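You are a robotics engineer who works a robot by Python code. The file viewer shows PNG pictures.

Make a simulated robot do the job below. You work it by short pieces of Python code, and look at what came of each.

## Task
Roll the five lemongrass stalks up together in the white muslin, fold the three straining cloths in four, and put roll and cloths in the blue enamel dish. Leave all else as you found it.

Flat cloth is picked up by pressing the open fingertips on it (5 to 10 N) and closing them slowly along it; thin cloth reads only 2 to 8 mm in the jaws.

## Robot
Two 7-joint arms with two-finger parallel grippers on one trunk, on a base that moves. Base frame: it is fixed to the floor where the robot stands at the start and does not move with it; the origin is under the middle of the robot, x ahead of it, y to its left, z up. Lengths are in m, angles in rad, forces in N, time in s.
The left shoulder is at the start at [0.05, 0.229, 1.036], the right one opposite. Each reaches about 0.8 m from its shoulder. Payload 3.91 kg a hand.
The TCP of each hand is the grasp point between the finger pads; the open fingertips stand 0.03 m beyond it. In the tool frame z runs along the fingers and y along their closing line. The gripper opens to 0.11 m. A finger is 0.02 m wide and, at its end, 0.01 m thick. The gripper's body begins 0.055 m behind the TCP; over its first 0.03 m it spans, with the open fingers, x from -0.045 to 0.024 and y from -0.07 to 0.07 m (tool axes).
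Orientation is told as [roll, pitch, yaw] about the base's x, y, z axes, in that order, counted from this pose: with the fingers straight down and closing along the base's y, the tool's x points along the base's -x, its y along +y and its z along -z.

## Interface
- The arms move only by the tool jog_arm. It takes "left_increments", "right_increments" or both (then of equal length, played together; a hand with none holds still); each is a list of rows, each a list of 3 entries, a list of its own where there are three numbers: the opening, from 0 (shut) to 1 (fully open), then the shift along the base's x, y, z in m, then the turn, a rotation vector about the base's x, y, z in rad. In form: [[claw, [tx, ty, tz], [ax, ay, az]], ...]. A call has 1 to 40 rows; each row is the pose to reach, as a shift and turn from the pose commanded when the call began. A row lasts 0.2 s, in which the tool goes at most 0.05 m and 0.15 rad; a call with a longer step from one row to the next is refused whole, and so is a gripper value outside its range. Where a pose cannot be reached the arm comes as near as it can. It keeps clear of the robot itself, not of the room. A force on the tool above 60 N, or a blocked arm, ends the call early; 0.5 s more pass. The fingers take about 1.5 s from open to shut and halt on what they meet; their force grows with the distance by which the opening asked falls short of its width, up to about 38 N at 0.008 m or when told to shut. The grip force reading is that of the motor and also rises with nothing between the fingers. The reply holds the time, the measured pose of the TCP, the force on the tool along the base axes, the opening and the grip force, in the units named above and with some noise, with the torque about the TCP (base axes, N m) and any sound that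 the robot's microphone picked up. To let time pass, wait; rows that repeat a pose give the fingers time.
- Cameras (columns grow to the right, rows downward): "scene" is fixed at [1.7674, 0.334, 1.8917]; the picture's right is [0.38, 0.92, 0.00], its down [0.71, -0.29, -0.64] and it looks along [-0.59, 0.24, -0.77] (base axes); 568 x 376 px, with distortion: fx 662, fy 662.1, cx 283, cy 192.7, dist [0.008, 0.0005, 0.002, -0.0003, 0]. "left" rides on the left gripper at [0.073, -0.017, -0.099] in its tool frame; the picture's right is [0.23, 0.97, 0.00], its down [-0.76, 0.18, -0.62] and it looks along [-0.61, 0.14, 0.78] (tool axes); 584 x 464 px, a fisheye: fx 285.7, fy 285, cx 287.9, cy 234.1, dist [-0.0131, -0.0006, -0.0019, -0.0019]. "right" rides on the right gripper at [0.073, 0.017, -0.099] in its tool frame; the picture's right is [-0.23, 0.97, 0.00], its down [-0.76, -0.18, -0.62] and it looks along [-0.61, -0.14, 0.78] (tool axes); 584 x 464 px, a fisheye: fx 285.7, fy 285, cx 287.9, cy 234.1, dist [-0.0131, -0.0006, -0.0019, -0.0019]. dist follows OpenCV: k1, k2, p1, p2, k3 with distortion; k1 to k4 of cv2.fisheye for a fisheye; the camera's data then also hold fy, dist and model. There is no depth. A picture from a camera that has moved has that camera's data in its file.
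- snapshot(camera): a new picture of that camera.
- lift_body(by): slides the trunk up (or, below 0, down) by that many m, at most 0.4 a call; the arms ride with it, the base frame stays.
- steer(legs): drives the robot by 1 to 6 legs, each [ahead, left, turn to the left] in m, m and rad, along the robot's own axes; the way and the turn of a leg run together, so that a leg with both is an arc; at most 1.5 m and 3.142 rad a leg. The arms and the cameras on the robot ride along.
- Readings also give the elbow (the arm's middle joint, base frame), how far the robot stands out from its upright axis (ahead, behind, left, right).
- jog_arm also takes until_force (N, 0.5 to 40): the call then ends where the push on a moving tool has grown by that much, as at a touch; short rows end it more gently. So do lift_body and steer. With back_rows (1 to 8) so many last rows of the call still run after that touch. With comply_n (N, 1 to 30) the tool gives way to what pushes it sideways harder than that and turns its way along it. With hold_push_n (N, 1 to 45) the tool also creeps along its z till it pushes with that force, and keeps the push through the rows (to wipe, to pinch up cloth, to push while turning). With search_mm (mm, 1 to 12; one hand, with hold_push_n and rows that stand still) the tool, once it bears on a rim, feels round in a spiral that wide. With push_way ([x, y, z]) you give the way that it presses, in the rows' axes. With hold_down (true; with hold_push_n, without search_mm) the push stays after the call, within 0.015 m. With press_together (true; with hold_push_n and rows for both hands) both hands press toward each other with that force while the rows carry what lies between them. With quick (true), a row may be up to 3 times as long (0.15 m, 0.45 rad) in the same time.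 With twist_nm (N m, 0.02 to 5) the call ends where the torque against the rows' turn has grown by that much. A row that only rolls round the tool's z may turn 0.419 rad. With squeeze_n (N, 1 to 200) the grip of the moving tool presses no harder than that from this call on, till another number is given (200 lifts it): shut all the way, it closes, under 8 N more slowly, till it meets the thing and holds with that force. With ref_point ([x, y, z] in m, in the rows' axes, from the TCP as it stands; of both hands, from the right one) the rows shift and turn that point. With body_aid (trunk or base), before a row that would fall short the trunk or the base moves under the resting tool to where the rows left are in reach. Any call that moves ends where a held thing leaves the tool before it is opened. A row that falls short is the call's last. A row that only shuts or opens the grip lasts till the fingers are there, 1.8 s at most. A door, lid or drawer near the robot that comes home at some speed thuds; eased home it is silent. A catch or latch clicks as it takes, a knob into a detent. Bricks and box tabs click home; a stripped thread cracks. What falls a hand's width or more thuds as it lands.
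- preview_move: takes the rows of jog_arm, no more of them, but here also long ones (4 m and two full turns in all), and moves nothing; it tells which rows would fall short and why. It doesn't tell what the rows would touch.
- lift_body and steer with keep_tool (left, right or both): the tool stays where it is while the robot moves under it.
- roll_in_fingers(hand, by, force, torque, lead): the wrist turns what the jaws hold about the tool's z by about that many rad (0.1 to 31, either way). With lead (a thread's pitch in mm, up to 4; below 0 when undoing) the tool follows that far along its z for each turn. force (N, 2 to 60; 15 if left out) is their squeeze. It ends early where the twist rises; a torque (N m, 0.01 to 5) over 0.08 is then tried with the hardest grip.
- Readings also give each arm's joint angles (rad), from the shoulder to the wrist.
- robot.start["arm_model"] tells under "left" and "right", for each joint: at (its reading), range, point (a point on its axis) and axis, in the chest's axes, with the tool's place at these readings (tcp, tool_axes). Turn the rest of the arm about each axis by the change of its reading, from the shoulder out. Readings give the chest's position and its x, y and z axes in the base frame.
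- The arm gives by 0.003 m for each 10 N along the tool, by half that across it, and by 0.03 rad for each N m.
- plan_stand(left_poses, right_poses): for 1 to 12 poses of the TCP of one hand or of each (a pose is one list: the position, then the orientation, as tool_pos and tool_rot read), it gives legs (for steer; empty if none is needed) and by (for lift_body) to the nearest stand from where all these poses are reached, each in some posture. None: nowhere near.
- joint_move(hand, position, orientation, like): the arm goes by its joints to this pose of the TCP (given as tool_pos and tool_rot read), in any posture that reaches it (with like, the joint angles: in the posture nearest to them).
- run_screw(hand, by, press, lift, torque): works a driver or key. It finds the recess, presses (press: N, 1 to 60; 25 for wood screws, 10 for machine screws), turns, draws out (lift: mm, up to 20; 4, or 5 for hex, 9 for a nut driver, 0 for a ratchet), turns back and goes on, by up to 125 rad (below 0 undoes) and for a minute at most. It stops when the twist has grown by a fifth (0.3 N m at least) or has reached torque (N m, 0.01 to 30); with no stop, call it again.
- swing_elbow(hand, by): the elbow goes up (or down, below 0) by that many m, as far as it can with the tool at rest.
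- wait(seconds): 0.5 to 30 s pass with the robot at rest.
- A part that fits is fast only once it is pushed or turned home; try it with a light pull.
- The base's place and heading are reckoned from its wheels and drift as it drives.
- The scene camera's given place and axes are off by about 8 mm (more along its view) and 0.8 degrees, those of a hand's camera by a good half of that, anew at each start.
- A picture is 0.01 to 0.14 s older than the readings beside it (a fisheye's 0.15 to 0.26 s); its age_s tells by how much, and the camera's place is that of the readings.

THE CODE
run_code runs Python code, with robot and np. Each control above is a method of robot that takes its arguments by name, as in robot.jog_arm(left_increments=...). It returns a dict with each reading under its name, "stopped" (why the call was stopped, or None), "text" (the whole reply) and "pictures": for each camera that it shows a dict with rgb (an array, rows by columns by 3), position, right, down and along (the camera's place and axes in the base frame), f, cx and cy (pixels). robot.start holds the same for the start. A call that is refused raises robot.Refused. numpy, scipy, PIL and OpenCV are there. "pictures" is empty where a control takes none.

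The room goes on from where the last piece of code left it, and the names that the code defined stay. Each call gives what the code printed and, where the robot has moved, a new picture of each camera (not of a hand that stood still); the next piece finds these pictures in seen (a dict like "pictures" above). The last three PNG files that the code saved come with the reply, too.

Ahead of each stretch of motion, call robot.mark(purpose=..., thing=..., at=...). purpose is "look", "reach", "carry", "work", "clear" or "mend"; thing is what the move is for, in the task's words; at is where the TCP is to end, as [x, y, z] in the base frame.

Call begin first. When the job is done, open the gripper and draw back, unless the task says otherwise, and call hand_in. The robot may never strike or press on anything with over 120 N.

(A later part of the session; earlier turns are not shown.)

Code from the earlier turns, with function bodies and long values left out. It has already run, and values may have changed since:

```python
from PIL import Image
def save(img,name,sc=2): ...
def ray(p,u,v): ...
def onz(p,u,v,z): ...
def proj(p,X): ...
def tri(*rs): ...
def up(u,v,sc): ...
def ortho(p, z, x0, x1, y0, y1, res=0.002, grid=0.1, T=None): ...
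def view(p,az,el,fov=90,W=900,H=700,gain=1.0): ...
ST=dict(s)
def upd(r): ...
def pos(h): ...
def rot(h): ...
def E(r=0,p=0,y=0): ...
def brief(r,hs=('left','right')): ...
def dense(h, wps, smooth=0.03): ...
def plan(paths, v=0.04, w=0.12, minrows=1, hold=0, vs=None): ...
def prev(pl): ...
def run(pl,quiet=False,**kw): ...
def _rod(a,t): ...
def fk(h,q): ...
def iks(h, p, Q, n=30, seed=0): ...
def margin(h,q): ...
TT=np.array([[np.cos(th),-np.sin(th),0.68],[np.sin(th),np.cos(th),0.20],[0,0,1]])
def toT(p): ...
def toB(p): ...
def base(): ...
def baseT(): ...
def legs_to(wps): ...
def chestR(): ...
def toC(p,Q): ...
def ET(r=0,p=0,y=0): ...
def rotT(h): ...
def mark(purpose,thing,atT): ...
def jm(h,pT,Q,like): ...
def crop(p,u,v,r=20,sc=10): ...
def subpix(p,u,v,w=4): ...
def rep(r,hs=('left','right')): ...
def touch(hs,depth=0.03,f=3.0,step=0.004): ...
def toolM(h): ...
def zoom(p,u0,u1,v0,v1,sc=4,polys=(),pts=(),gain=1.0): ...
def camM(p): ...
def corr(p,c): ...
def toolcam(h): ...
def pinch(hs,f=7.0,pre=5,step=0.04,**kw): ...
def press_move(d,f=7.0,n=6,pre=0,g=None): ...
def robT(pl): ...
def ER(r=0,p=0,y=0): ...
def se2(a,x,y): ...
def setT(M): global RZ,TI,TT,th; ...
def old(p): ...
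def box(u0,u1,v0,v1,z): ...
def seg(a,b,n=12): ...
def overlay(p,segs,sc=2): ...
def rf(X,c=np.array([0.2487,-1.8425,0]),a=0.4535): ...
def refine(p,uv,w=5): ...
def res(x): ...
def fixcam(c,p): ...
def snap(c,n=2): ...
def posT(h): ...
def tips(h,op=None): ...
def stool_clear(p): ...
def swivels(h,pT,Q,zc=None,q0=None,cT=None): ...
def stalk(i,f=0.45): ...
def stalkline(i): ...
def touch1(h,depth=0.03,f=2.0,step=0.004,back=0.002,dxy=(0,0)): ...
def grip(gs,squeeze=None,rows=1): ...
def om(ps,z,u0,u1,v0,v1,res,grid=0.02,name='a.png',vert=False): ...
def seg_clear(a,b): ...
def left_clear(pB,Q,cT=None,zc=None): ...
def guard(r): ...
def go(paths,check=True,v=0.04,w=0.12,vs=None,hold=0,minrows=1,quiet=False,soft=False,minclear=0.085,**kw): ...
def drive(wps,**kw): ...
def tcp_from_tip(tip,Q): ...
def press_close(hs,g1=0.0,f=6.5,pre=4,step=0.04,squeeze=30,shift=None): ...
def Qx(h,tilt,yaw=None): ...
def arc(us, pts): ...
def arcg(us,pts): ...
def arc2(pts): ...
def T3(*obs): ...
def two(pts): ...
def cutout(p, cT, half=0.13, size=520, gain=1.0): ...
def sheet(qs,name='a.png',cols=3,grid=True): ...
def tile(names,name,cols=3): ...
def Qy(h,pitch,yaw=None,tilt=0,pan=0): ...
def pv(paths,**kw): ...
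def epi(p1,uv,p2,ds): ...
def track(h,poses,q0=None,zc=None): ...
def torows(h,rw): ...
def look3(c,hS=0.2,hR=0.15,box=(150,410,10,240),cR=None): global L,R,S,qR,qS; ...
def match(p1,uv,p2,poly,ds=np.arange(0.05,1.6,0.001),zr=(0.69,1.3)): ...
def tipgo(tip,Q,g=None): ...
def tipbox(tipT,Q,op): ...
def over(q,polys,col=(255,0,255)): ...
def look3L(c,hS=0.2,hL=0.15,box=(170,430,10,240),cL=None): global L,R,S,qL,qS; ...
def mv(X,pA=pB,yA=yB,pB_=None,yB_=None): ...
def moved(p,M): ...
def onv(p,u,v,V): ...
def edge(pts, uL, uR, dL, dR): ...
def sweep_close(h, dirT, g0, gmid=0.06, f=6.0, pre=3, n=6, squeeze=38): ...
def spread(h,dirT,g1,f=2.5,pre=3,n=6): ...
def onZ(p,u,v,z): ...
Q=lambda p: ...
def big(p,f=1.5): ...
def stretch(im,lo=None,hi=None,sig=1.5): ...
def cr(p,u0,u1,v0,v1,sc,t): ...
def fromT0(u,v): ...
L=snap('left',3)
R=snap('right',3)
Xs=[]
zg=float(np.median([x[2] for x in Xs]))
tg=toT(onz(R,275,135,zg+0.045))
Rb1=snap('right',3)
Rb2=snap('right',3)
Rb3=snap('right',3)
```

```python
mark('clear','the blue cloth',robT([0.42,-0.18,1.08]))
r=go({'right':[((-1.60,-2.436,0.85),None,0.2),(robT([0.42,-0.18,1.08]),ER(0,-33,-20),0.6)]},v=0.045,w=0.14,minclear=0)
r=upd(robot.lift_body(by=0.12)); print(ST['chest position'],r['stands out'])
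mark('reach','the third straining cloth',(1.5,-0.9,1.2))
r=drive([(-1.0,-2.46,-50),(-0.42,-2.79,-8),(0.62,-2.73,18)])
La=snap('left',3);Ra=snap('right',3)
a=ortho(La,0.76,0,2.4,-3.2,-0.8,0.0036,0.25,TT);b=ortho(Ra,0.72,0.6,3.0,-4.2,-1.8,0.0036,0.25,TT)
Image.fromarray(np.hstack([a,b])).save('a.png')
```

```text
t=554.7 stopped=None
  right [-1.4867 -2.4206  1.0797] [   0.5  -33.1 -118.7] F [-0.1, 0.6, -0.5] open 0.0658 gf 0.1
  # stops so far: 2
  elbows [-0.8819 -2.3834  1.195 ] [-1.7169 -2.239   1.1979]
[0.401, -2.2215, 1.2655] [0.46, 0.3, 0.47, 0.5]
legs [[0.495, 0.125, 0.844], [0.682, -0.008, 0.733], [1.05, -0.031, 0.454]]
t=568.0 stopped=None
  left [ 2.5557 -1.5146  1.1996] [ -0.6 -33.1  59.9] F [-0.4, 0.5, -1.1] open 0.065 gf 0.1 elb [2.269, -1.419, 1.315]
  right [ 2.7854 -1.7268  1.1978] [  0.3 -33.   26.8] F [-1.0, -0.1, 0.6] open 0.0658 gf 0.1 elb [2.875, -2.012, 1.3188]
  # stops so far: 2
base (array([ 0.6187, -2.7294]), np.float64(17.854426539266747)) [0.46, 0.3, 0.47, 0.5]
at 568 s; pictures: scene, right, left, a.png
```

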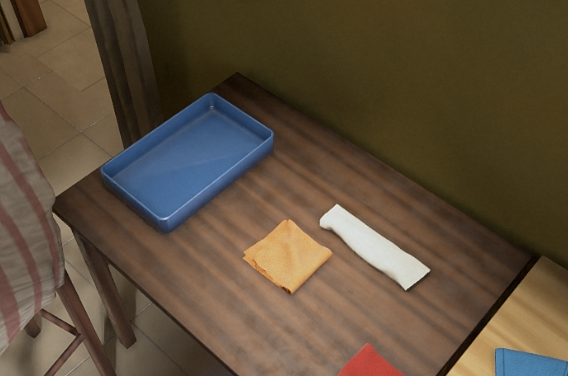

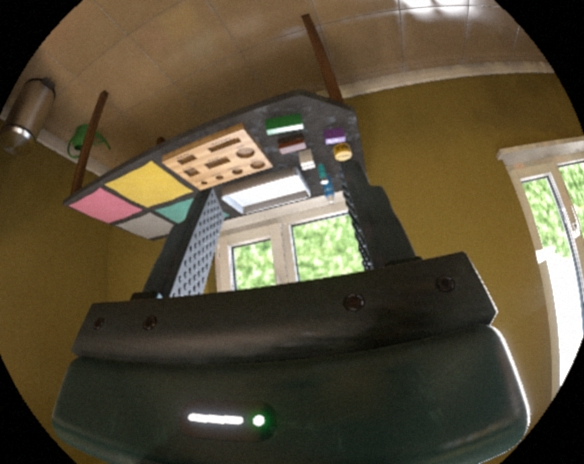

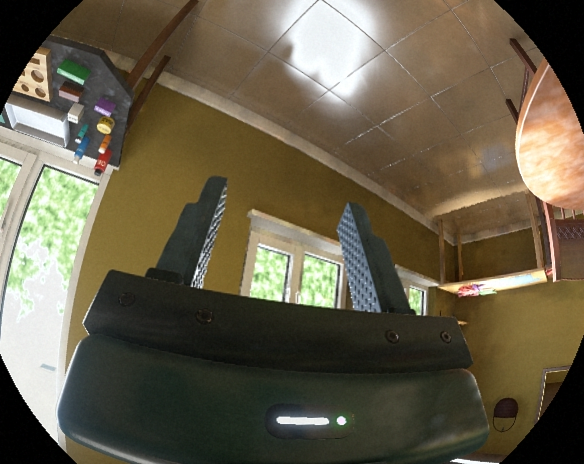

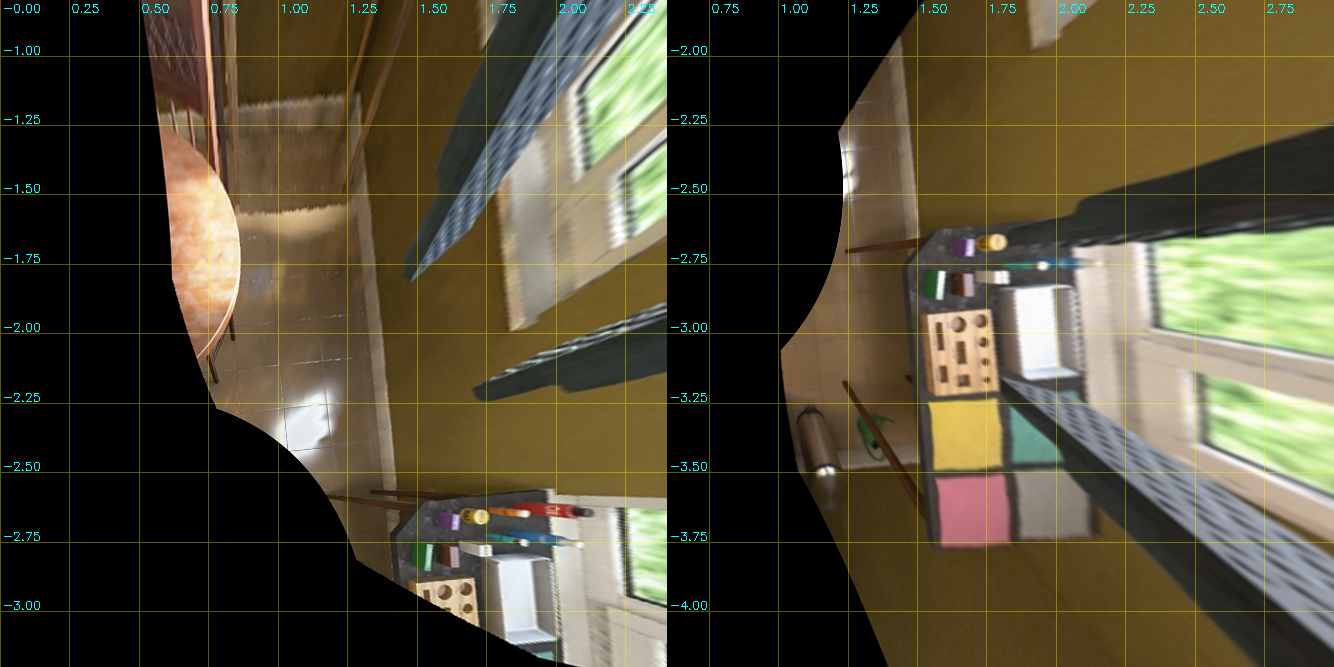

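```python
r=drive([(1.15,-2.30,62),(1.33,-1.65,93),(1.30,-1.0,93)])
La=snap('left',4);Ra=snap('right',4)
a=ortho(La,0.70,-0.4,1.4,-1.0,0.9,0.0025,0.1,TT);b=ortho(Ra,0.74,0.5,2.3,-1.0,0.9,0.0025,0.1,TT)
Image.fromarray(np.hstack([a,b])).save('a.png')
Image.fromarray(np.vstack([view(La,115,-32,100,1400,640,1.3),view(Ra,75,-30,100,1400,640,1.2)])).save('b.png')
```

```text
legs [[0.7, -0.012, 0.77], [0.682, -0.035, 0.541], [0.651, -0.004, 0.0]]
t=578.3 stopped=None
  left [1.744  0.1941 1.1994] [ -0.6 -33.1 136.5] F [-0.3, 0.0, -1.3] open 0.065 gf 0.1 elb [1.584, -0.0629, 1.315]
  right [2.0035 0.3684 1.1975] [  0.4 -32.9 103.4] F [0.1, -0.4, 0.1] open 0.0658 gf 0.0 elb [2.3021, 0.389, 1.3188]
  # stops so far: 2
base (array([ 1.2746, -0.991 ]), np.float64(94.57347530728397)) [0.46, 0.3, 0.47, 0.5]
at 578 s; pictures: scene, right, left, a.png, b.png
```

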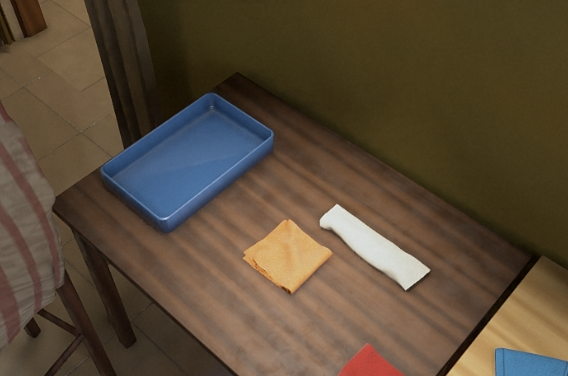

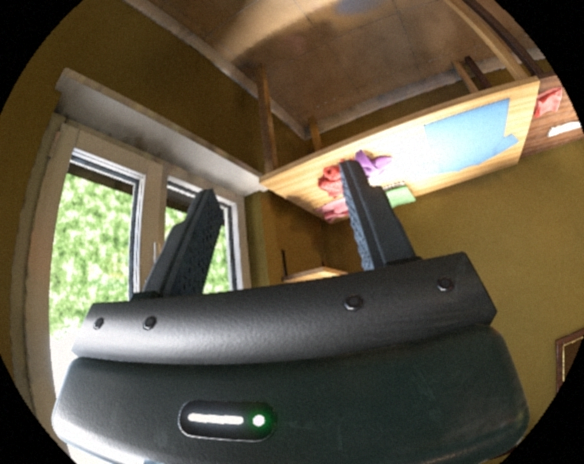

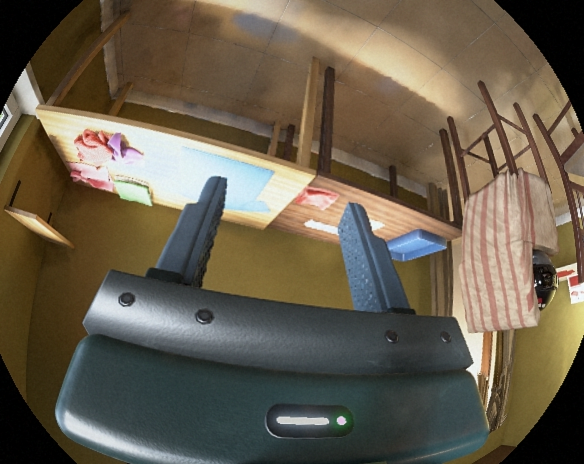

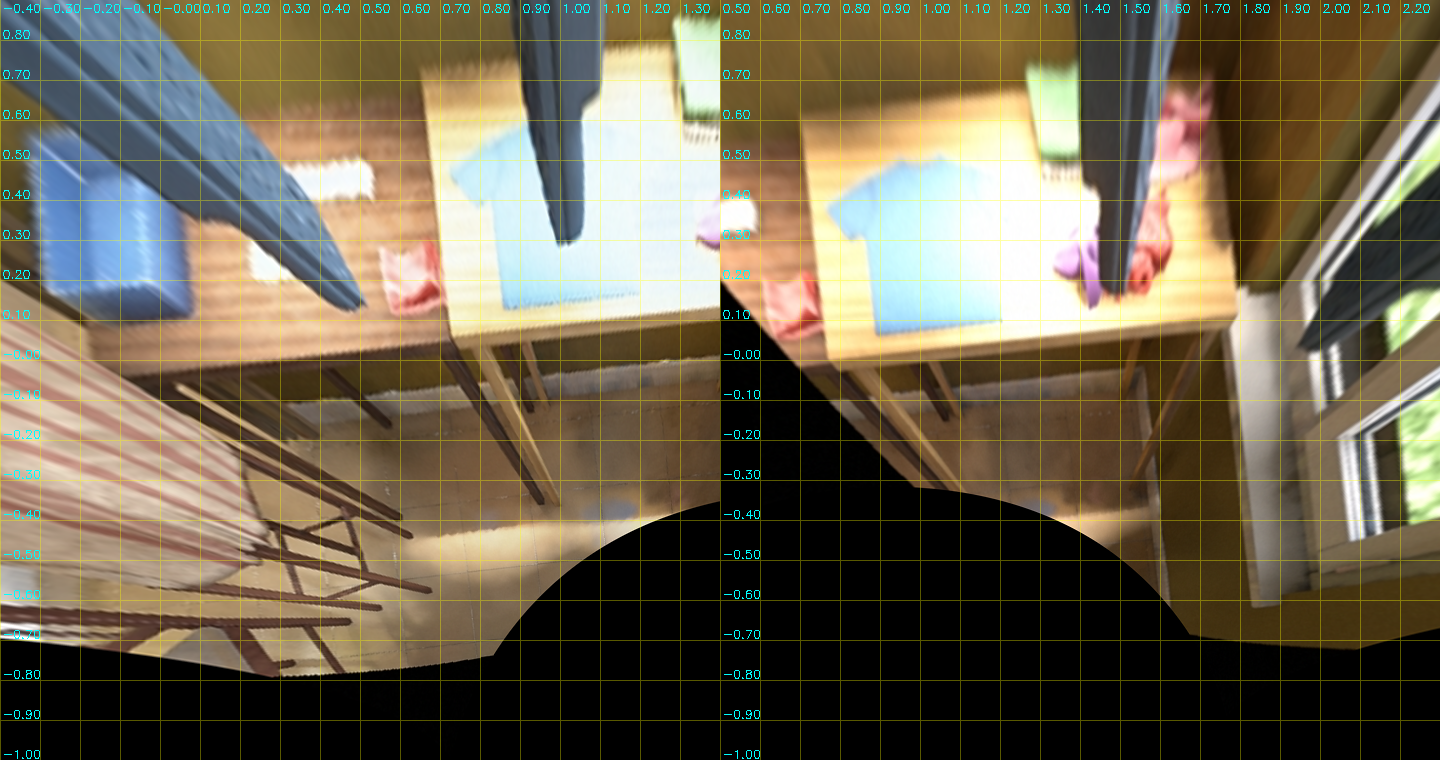

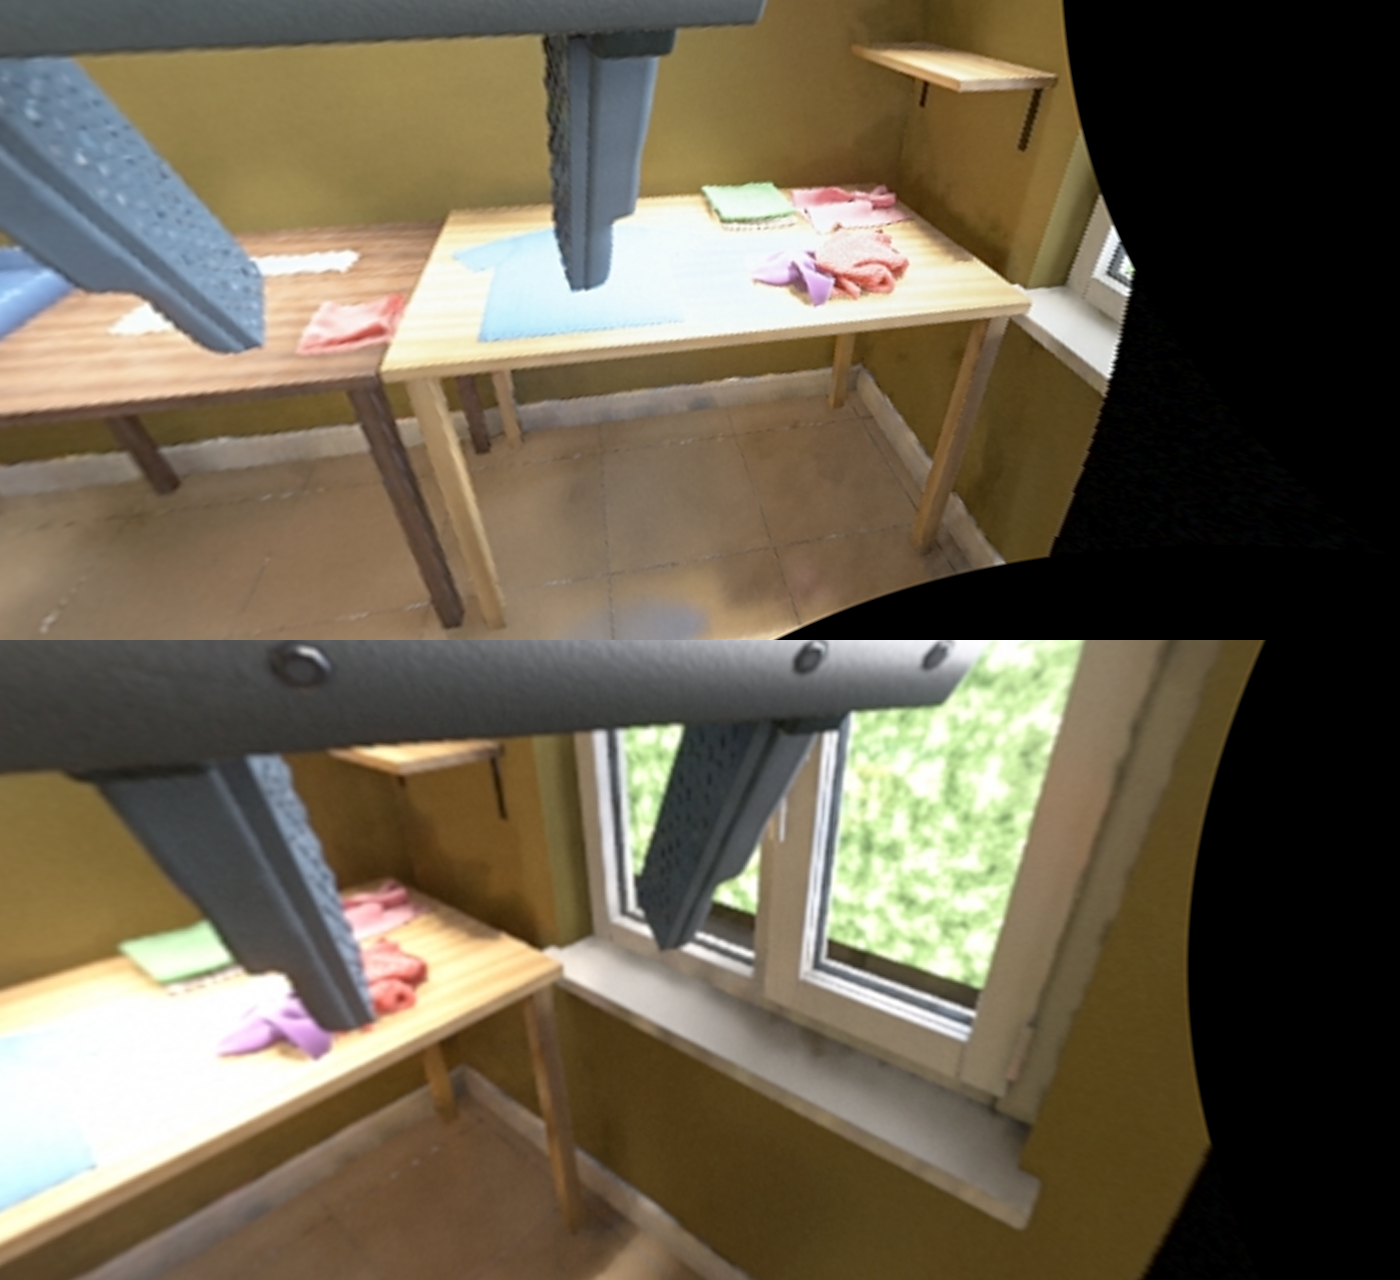

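```python
setT(TT@se2(np.radians(4.6),-0.172,-0.032)); print(baseT())
def vray(p,az,el,fov,W,H,x,y):
    az=np.radians(az);el=np.radians(el)
    f=np.array([np.cos(az)*np.cos(el),np.sin(az)*np.cos(el),np.sin(el)]); r=np.array([np.sin(az),-np.cos(az),0]); d=np.cross(f,r)
    F=W/2/np.tan(np.radians(fov/2)); D=f*F+(x-W/2)*r+(y-H/2)*d
    return ray(p,*proj(p,np.array(p['position'])+D))
for nm,a,b in [('shelf near front',(962,84),(400,125)),('shelf near wall',(1056,78),(503,105)),('table near right',(1030,303),(562,328)),('purple tip',(820,302),(318,415)),('stack corner',(702,186),(120,306))]:
    X_,e_=tri(vray(La,115,-32,100,1400,640,*a),vray(Ra,75,-30,100,1400,640,*b)); print(nm,toT(X_),np.round(e_,3))
a=ortho(La,0.75,0.7,2.1,-0.1,0.8,0.0016,0.1,TT);b=ortho(Ra,0.75,0.7,2.1,-0.1,0.8,0.0016,0.1,TT)
Image.fromarray(np.hstack([a,b])).save('a.png')
```

```text
(array([ 1.365 , -1.0719]), np.float64(89.97347530728398))
shelf near front [1.8737 0.2009 1.052 ] [0. 0.]
shelf near wall [2.0765 0.2393 1.0498] [0. 0.]
table near right [1.9941 0.0297 0.7097] [0.004 0.004]
purple tip [1.6088 0.0469 0.7384] [0.002 0.002]
stack corner [1.4918 0.5762 0.764 ] [0.003 0.003]
at 578 s; pictures: a.png
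```

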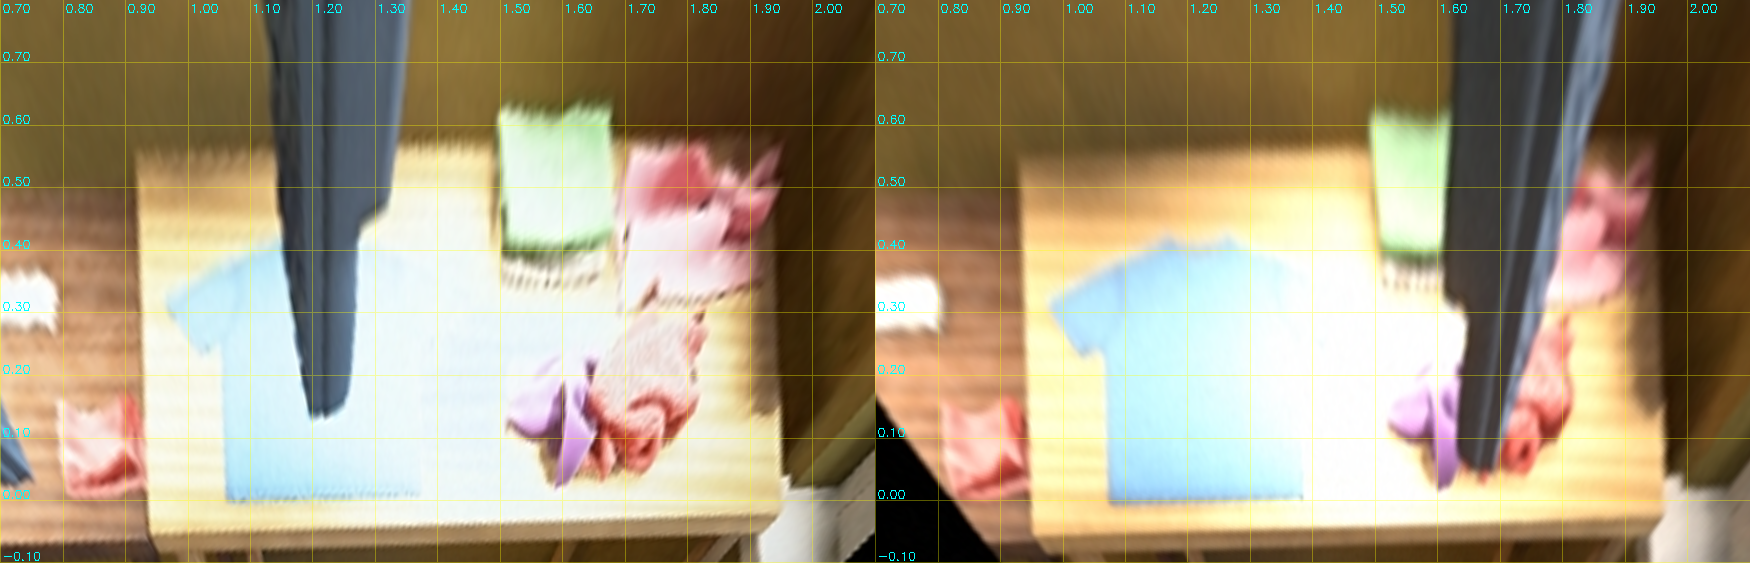

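```python
mark('look','the third straining cloth',(1.62,0.10,0.93))
r=drive([(1.42,-0.36,90)])
r=go({'right':[((1.63,0.10,1.07),ET(y=90),0.0)]},w=0.14,minclear=0)
Rp0=snap('right',3)
r=upd(robot.lift_body(by=-0.14)); rep(r)
Rp1=snap('right',3); L=snap('left',3)
om([Rp0,Rp1],0.745,1.4,2.0,-0.06,0.62,0.0008,0.05,'a.png')
print(toT(ST['right_elbow']),toT(ST['left_elbow']))
```

```text
legs [[0.712, -0.055, 0.0]]
t=582.3 stopped=None
  left [1.3945 0.8075 1.2002] [ -0.6 -33.2 136.8] F [-0.3, -0.5, -1.3] open 0.065 gf 0.1 elb [1.2351, 0.5509, 1.315]
  right [1.6532 0.9829 1.1984] [  0.4 -33.1 103.7] F [0.5, -0.7, -0.2] open 0.0658 gf 0.1 elb [1.95, 1.0069, 1.319]
  # stops so far: 2
base (array([ 1.4151, -0.3686]), np.float64(90.31724998436248)) [0.46, 0.3, 0.47, 0.5]
t=583.9 stopped=None
  right [1.6299 0.1009 1.0693] [-0.1  0.2 89.8] F [0.4, -0.4, 0.6] open 0.0 gf 27.6
  # stops so far: 2
  elbows [ 1.0088 -0.0709  1.315 ] [ 1.8646 -0.0931  1.2581]
t=586.0 stopped=None
  left [1.2846 0.0544 1.0606] [ -0.6 -33.2 103. ] F [-0.1, -0.7, -1.2] open 0.065 gf 0.1
  right [1.63   0.1008 0.9302] [-0.2  0.1 89.7] F [0.3, -0.4, 0.2] open 0.0 gf 28.3
  # stops so far: 2
[ 1.8658 -0.0936  1.1181] [ 1.0092 -0.0699  1.176 ]
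at 586 s; pictures: scene, right, left, a.png
```

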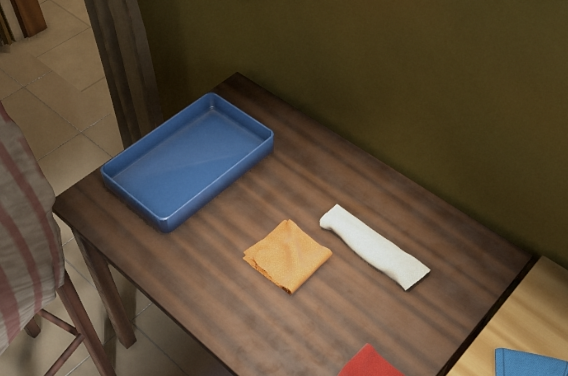

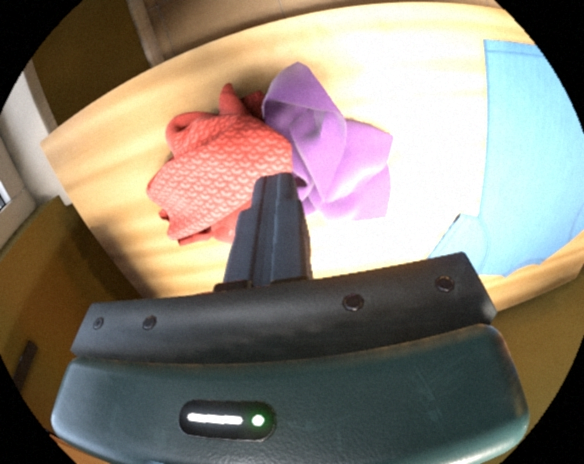

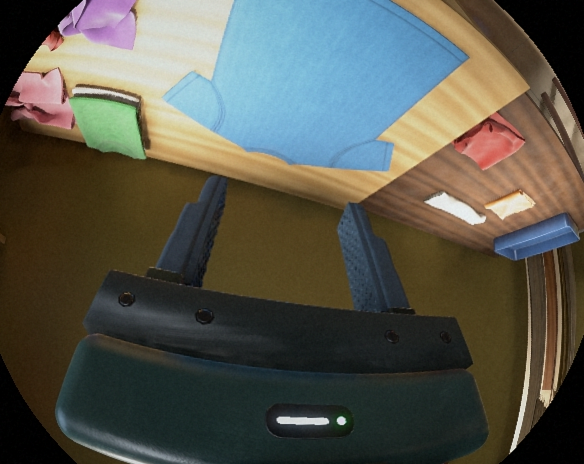

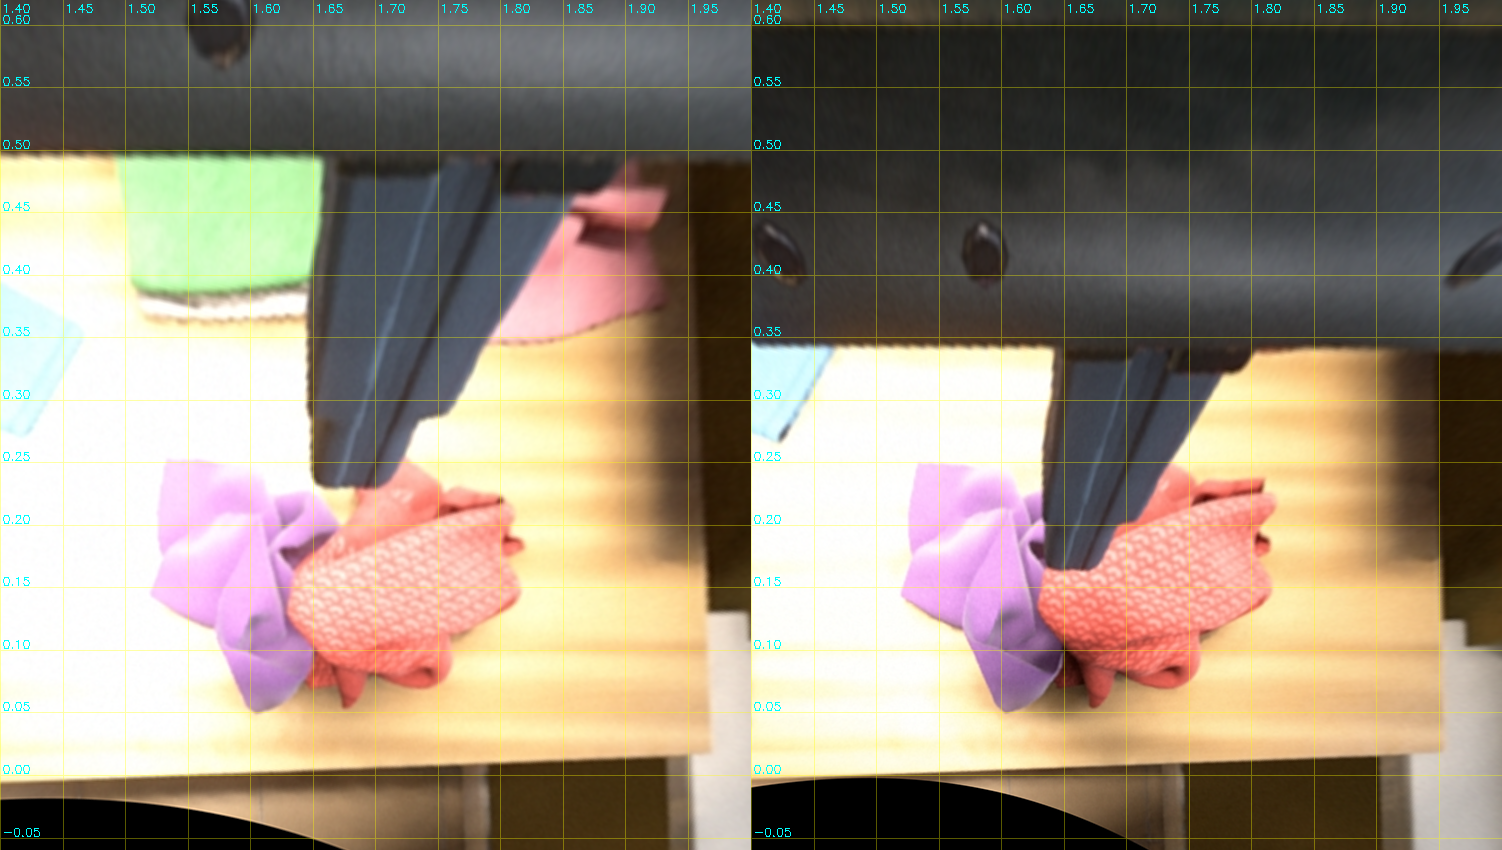

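```python
r=go({'right':[((1.627,0.135,0.85),None,0.42)]},v=0.045,minclear=0)
Rp2=snap('right',3)
r=touch1('right',depth=0.08,f=2.5,step=0.01,back=0)
Rp3=snap('right',3)
Image.fromarray(np.hstack([zoom(p,120,440,40,300,3) for p in(Rp2,Rp3)])).save('a.png')
```

```text
t=586.9 stopped=None
  right [1.6272 0.1352 0.8487] [ 0.1  0.  89.9] F [0.1, -0.5, 0.0] open 0.0465 gf 0.6
  # stops so far: 2
  elbows [ 1.0092 -0.0699  1.176 ] [ 1.8422 -0.0766  1.082 ]
t=590.4 stopped=None
  right [1.6279 0.1348 0.7697] [ 0.   0.1 90. ] F [0.4, -0.7, 0.5] open 0.0465 gf 0.1
  # stops so far: 2
at 590 s; pictures: scene, right, a.png
```

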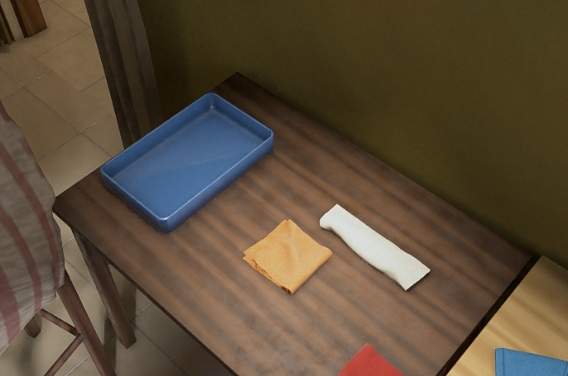

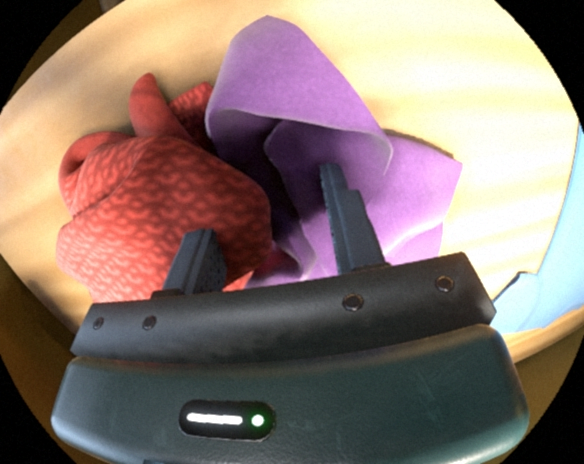

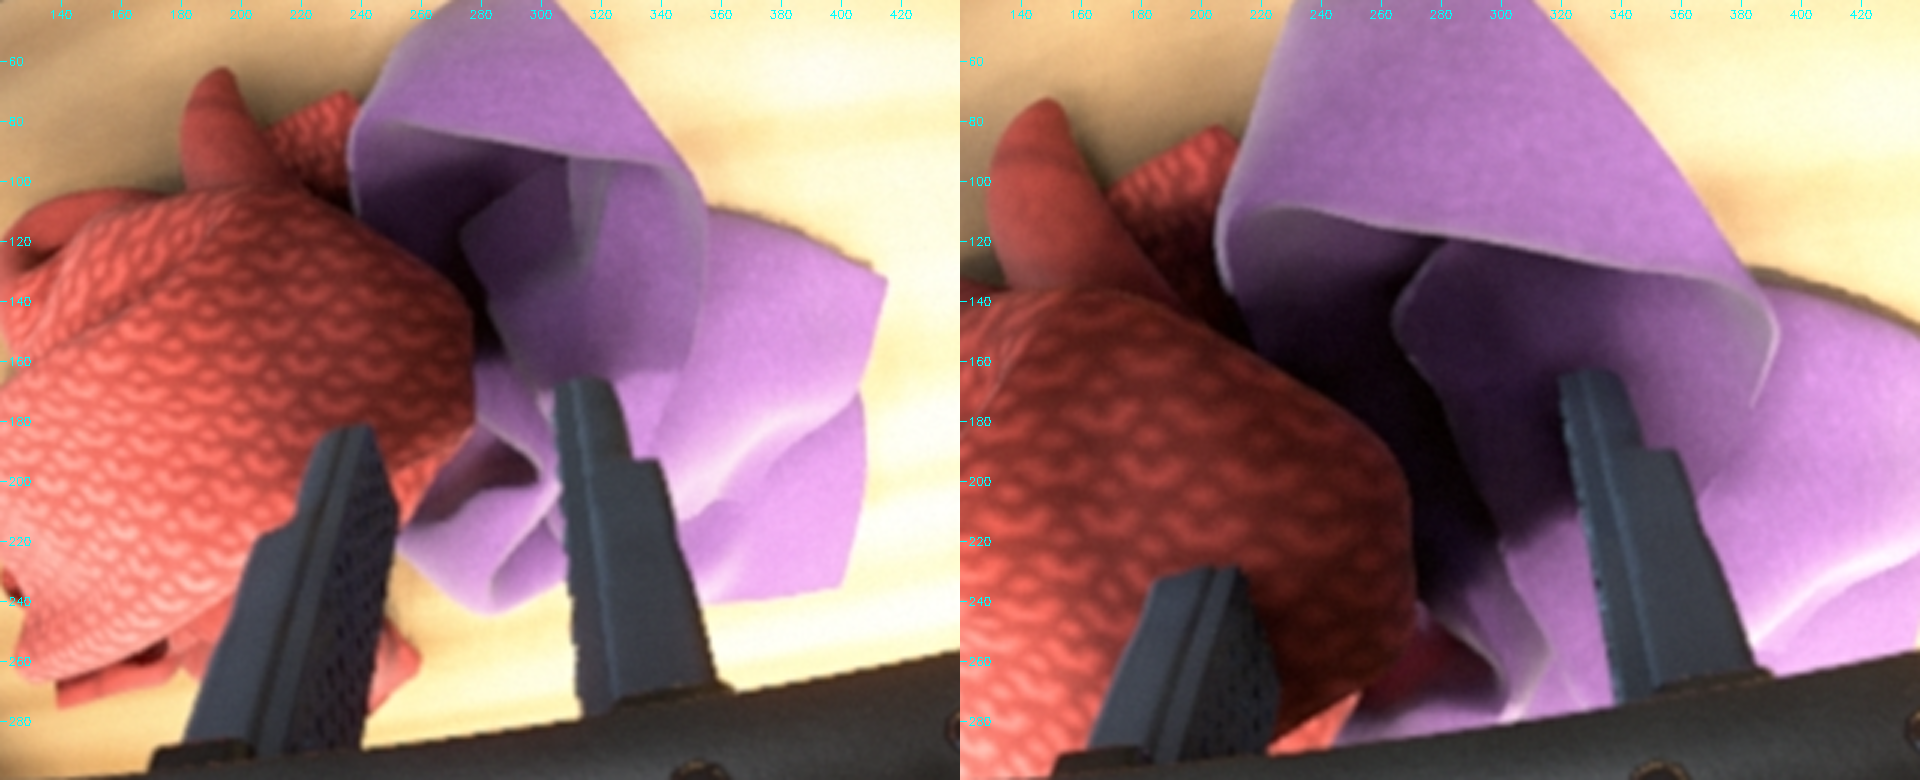

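```python
r=go({'right':[((1.612,0.103,0.773),None,0.42)]},v=0.012,minclear=0,until_force=3,soft=True)
Rp4=snap('right',3)
Image.fromarray(np.hstack([zoom(p,170,490,0,300,3) for p in(Rp3,Rp4)])).save('a.png')
```

```text
t=592.3 stopped=None
  right [1.6118 0.1031 0.7725] [ 0.  0. 90.] F [0.5, -0.2, 0.2] open 0.0465 gf 0.0
  # stops so far: 2
  elbows [ 1.0094 -0.0699  1.1738] [ 1.8388 -0.0817  1.049 ]
at 592 s; pictures: scene, right, a.png
```

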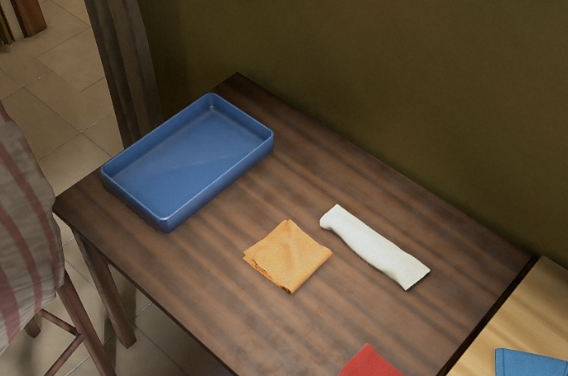

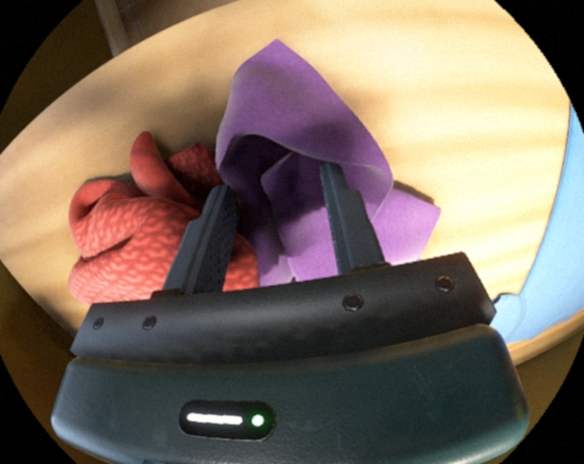

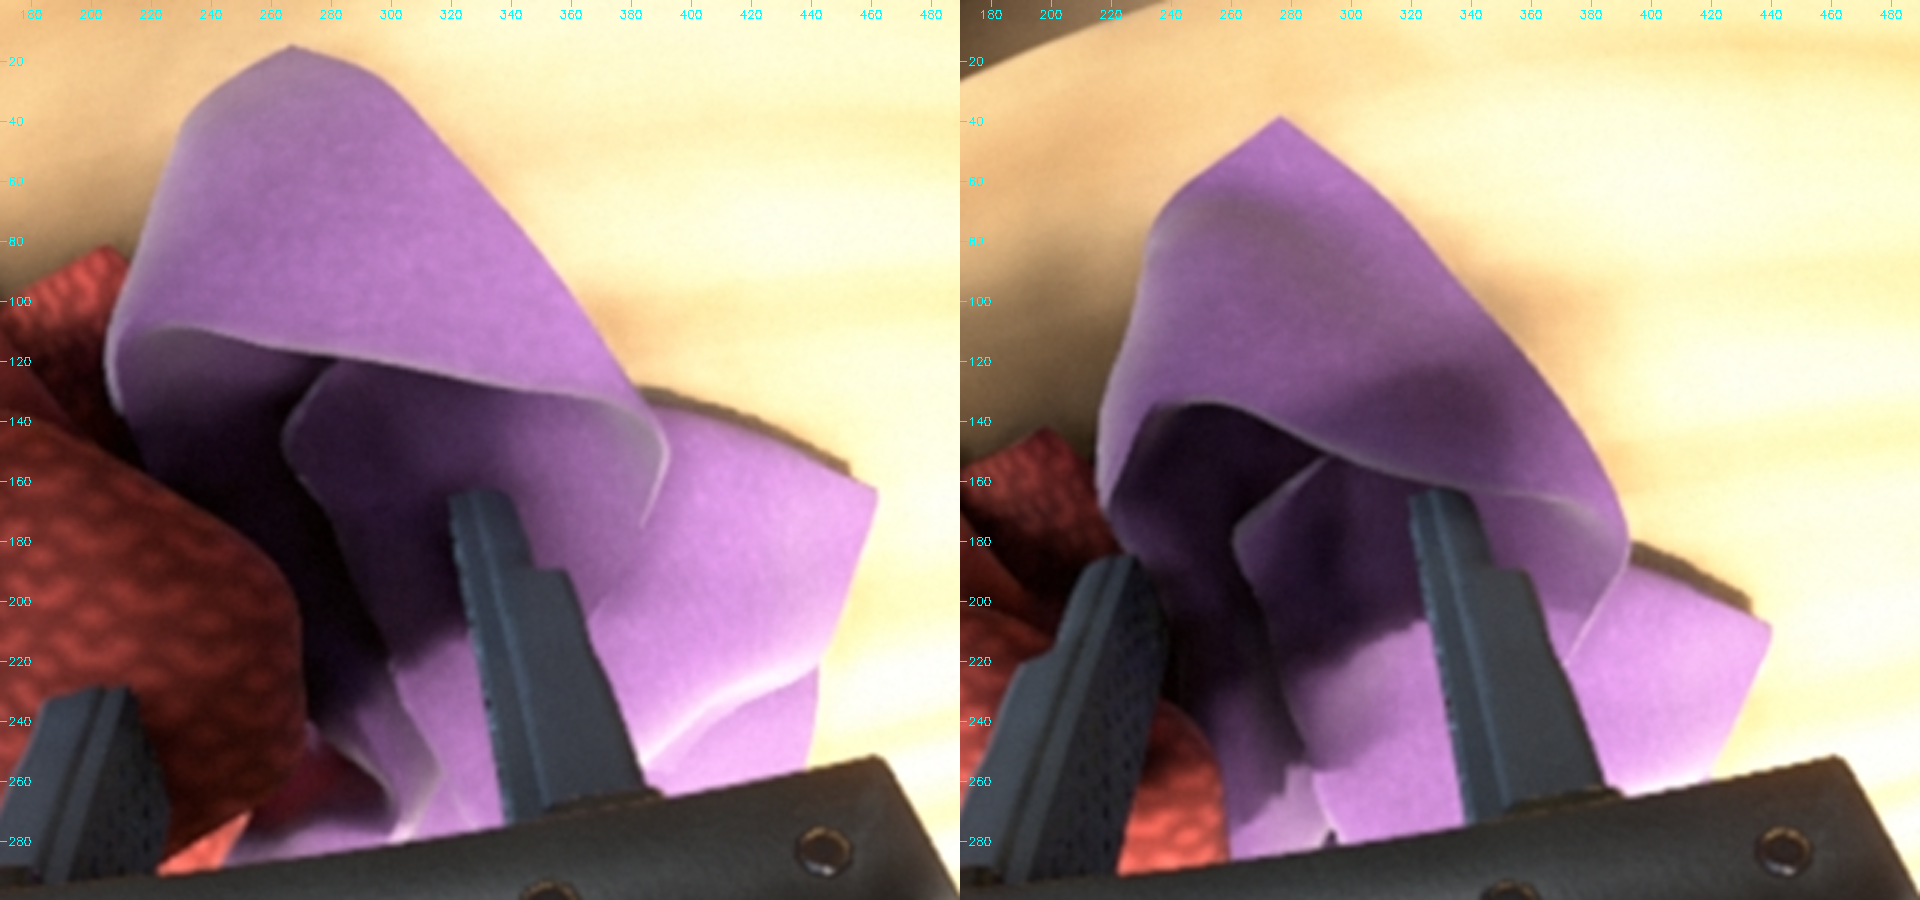

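```python
for nm,pts in [('flap tip',[(Rp1,(299,62)),(Rp3,(267,15)),(Rp4,(276,39))]),('flat corner',[(Rp2,(415,133)),(Rp3,(462,163)),(Rp4,(440,208))]),('red horn',[(Rp2,(193,62)),(Rp3,(149,72)),(Rp4,(146,130))]),('inner kink',[(Rp2,(274,117)),(Rp3,(264,145)),(Rp4,(261,178))])]:
    X_,e_=tri(ray(pts[0][0],*pts[0][1]),ray(pts[1][0],*pts[1][1])); print(nm,toT(X_),np.round(e_,4),'predicted',proj(pts[2][0],X_).round(1),'seen',pts[2][1])
om([Rp2,Rp3,Rp4],0.745,1.48,1.74,0.0,0.28,0.00042,0.02,'a.png')
```

```text
flap tip [1.6059 0.0503 0.7663] [0.0036 0.0036] predicted [254.  103.1] seen (276, 39)
flat corner [1.5041 0.1576 0.7054] [0.0042 0.0042] predicted [435.7 205.6] seen (440, 208)
red horn [1.677  0.0565 0.7228] [0.0015 0.0015] predicted [147.7 133.3] seen (146, 130)
inner kink [1.6353 0.1305 0.6782] [0.0023 0.0023] predicted [257.8 186.2] seen (261, 178)
at 592 s; pictures: a.png
```

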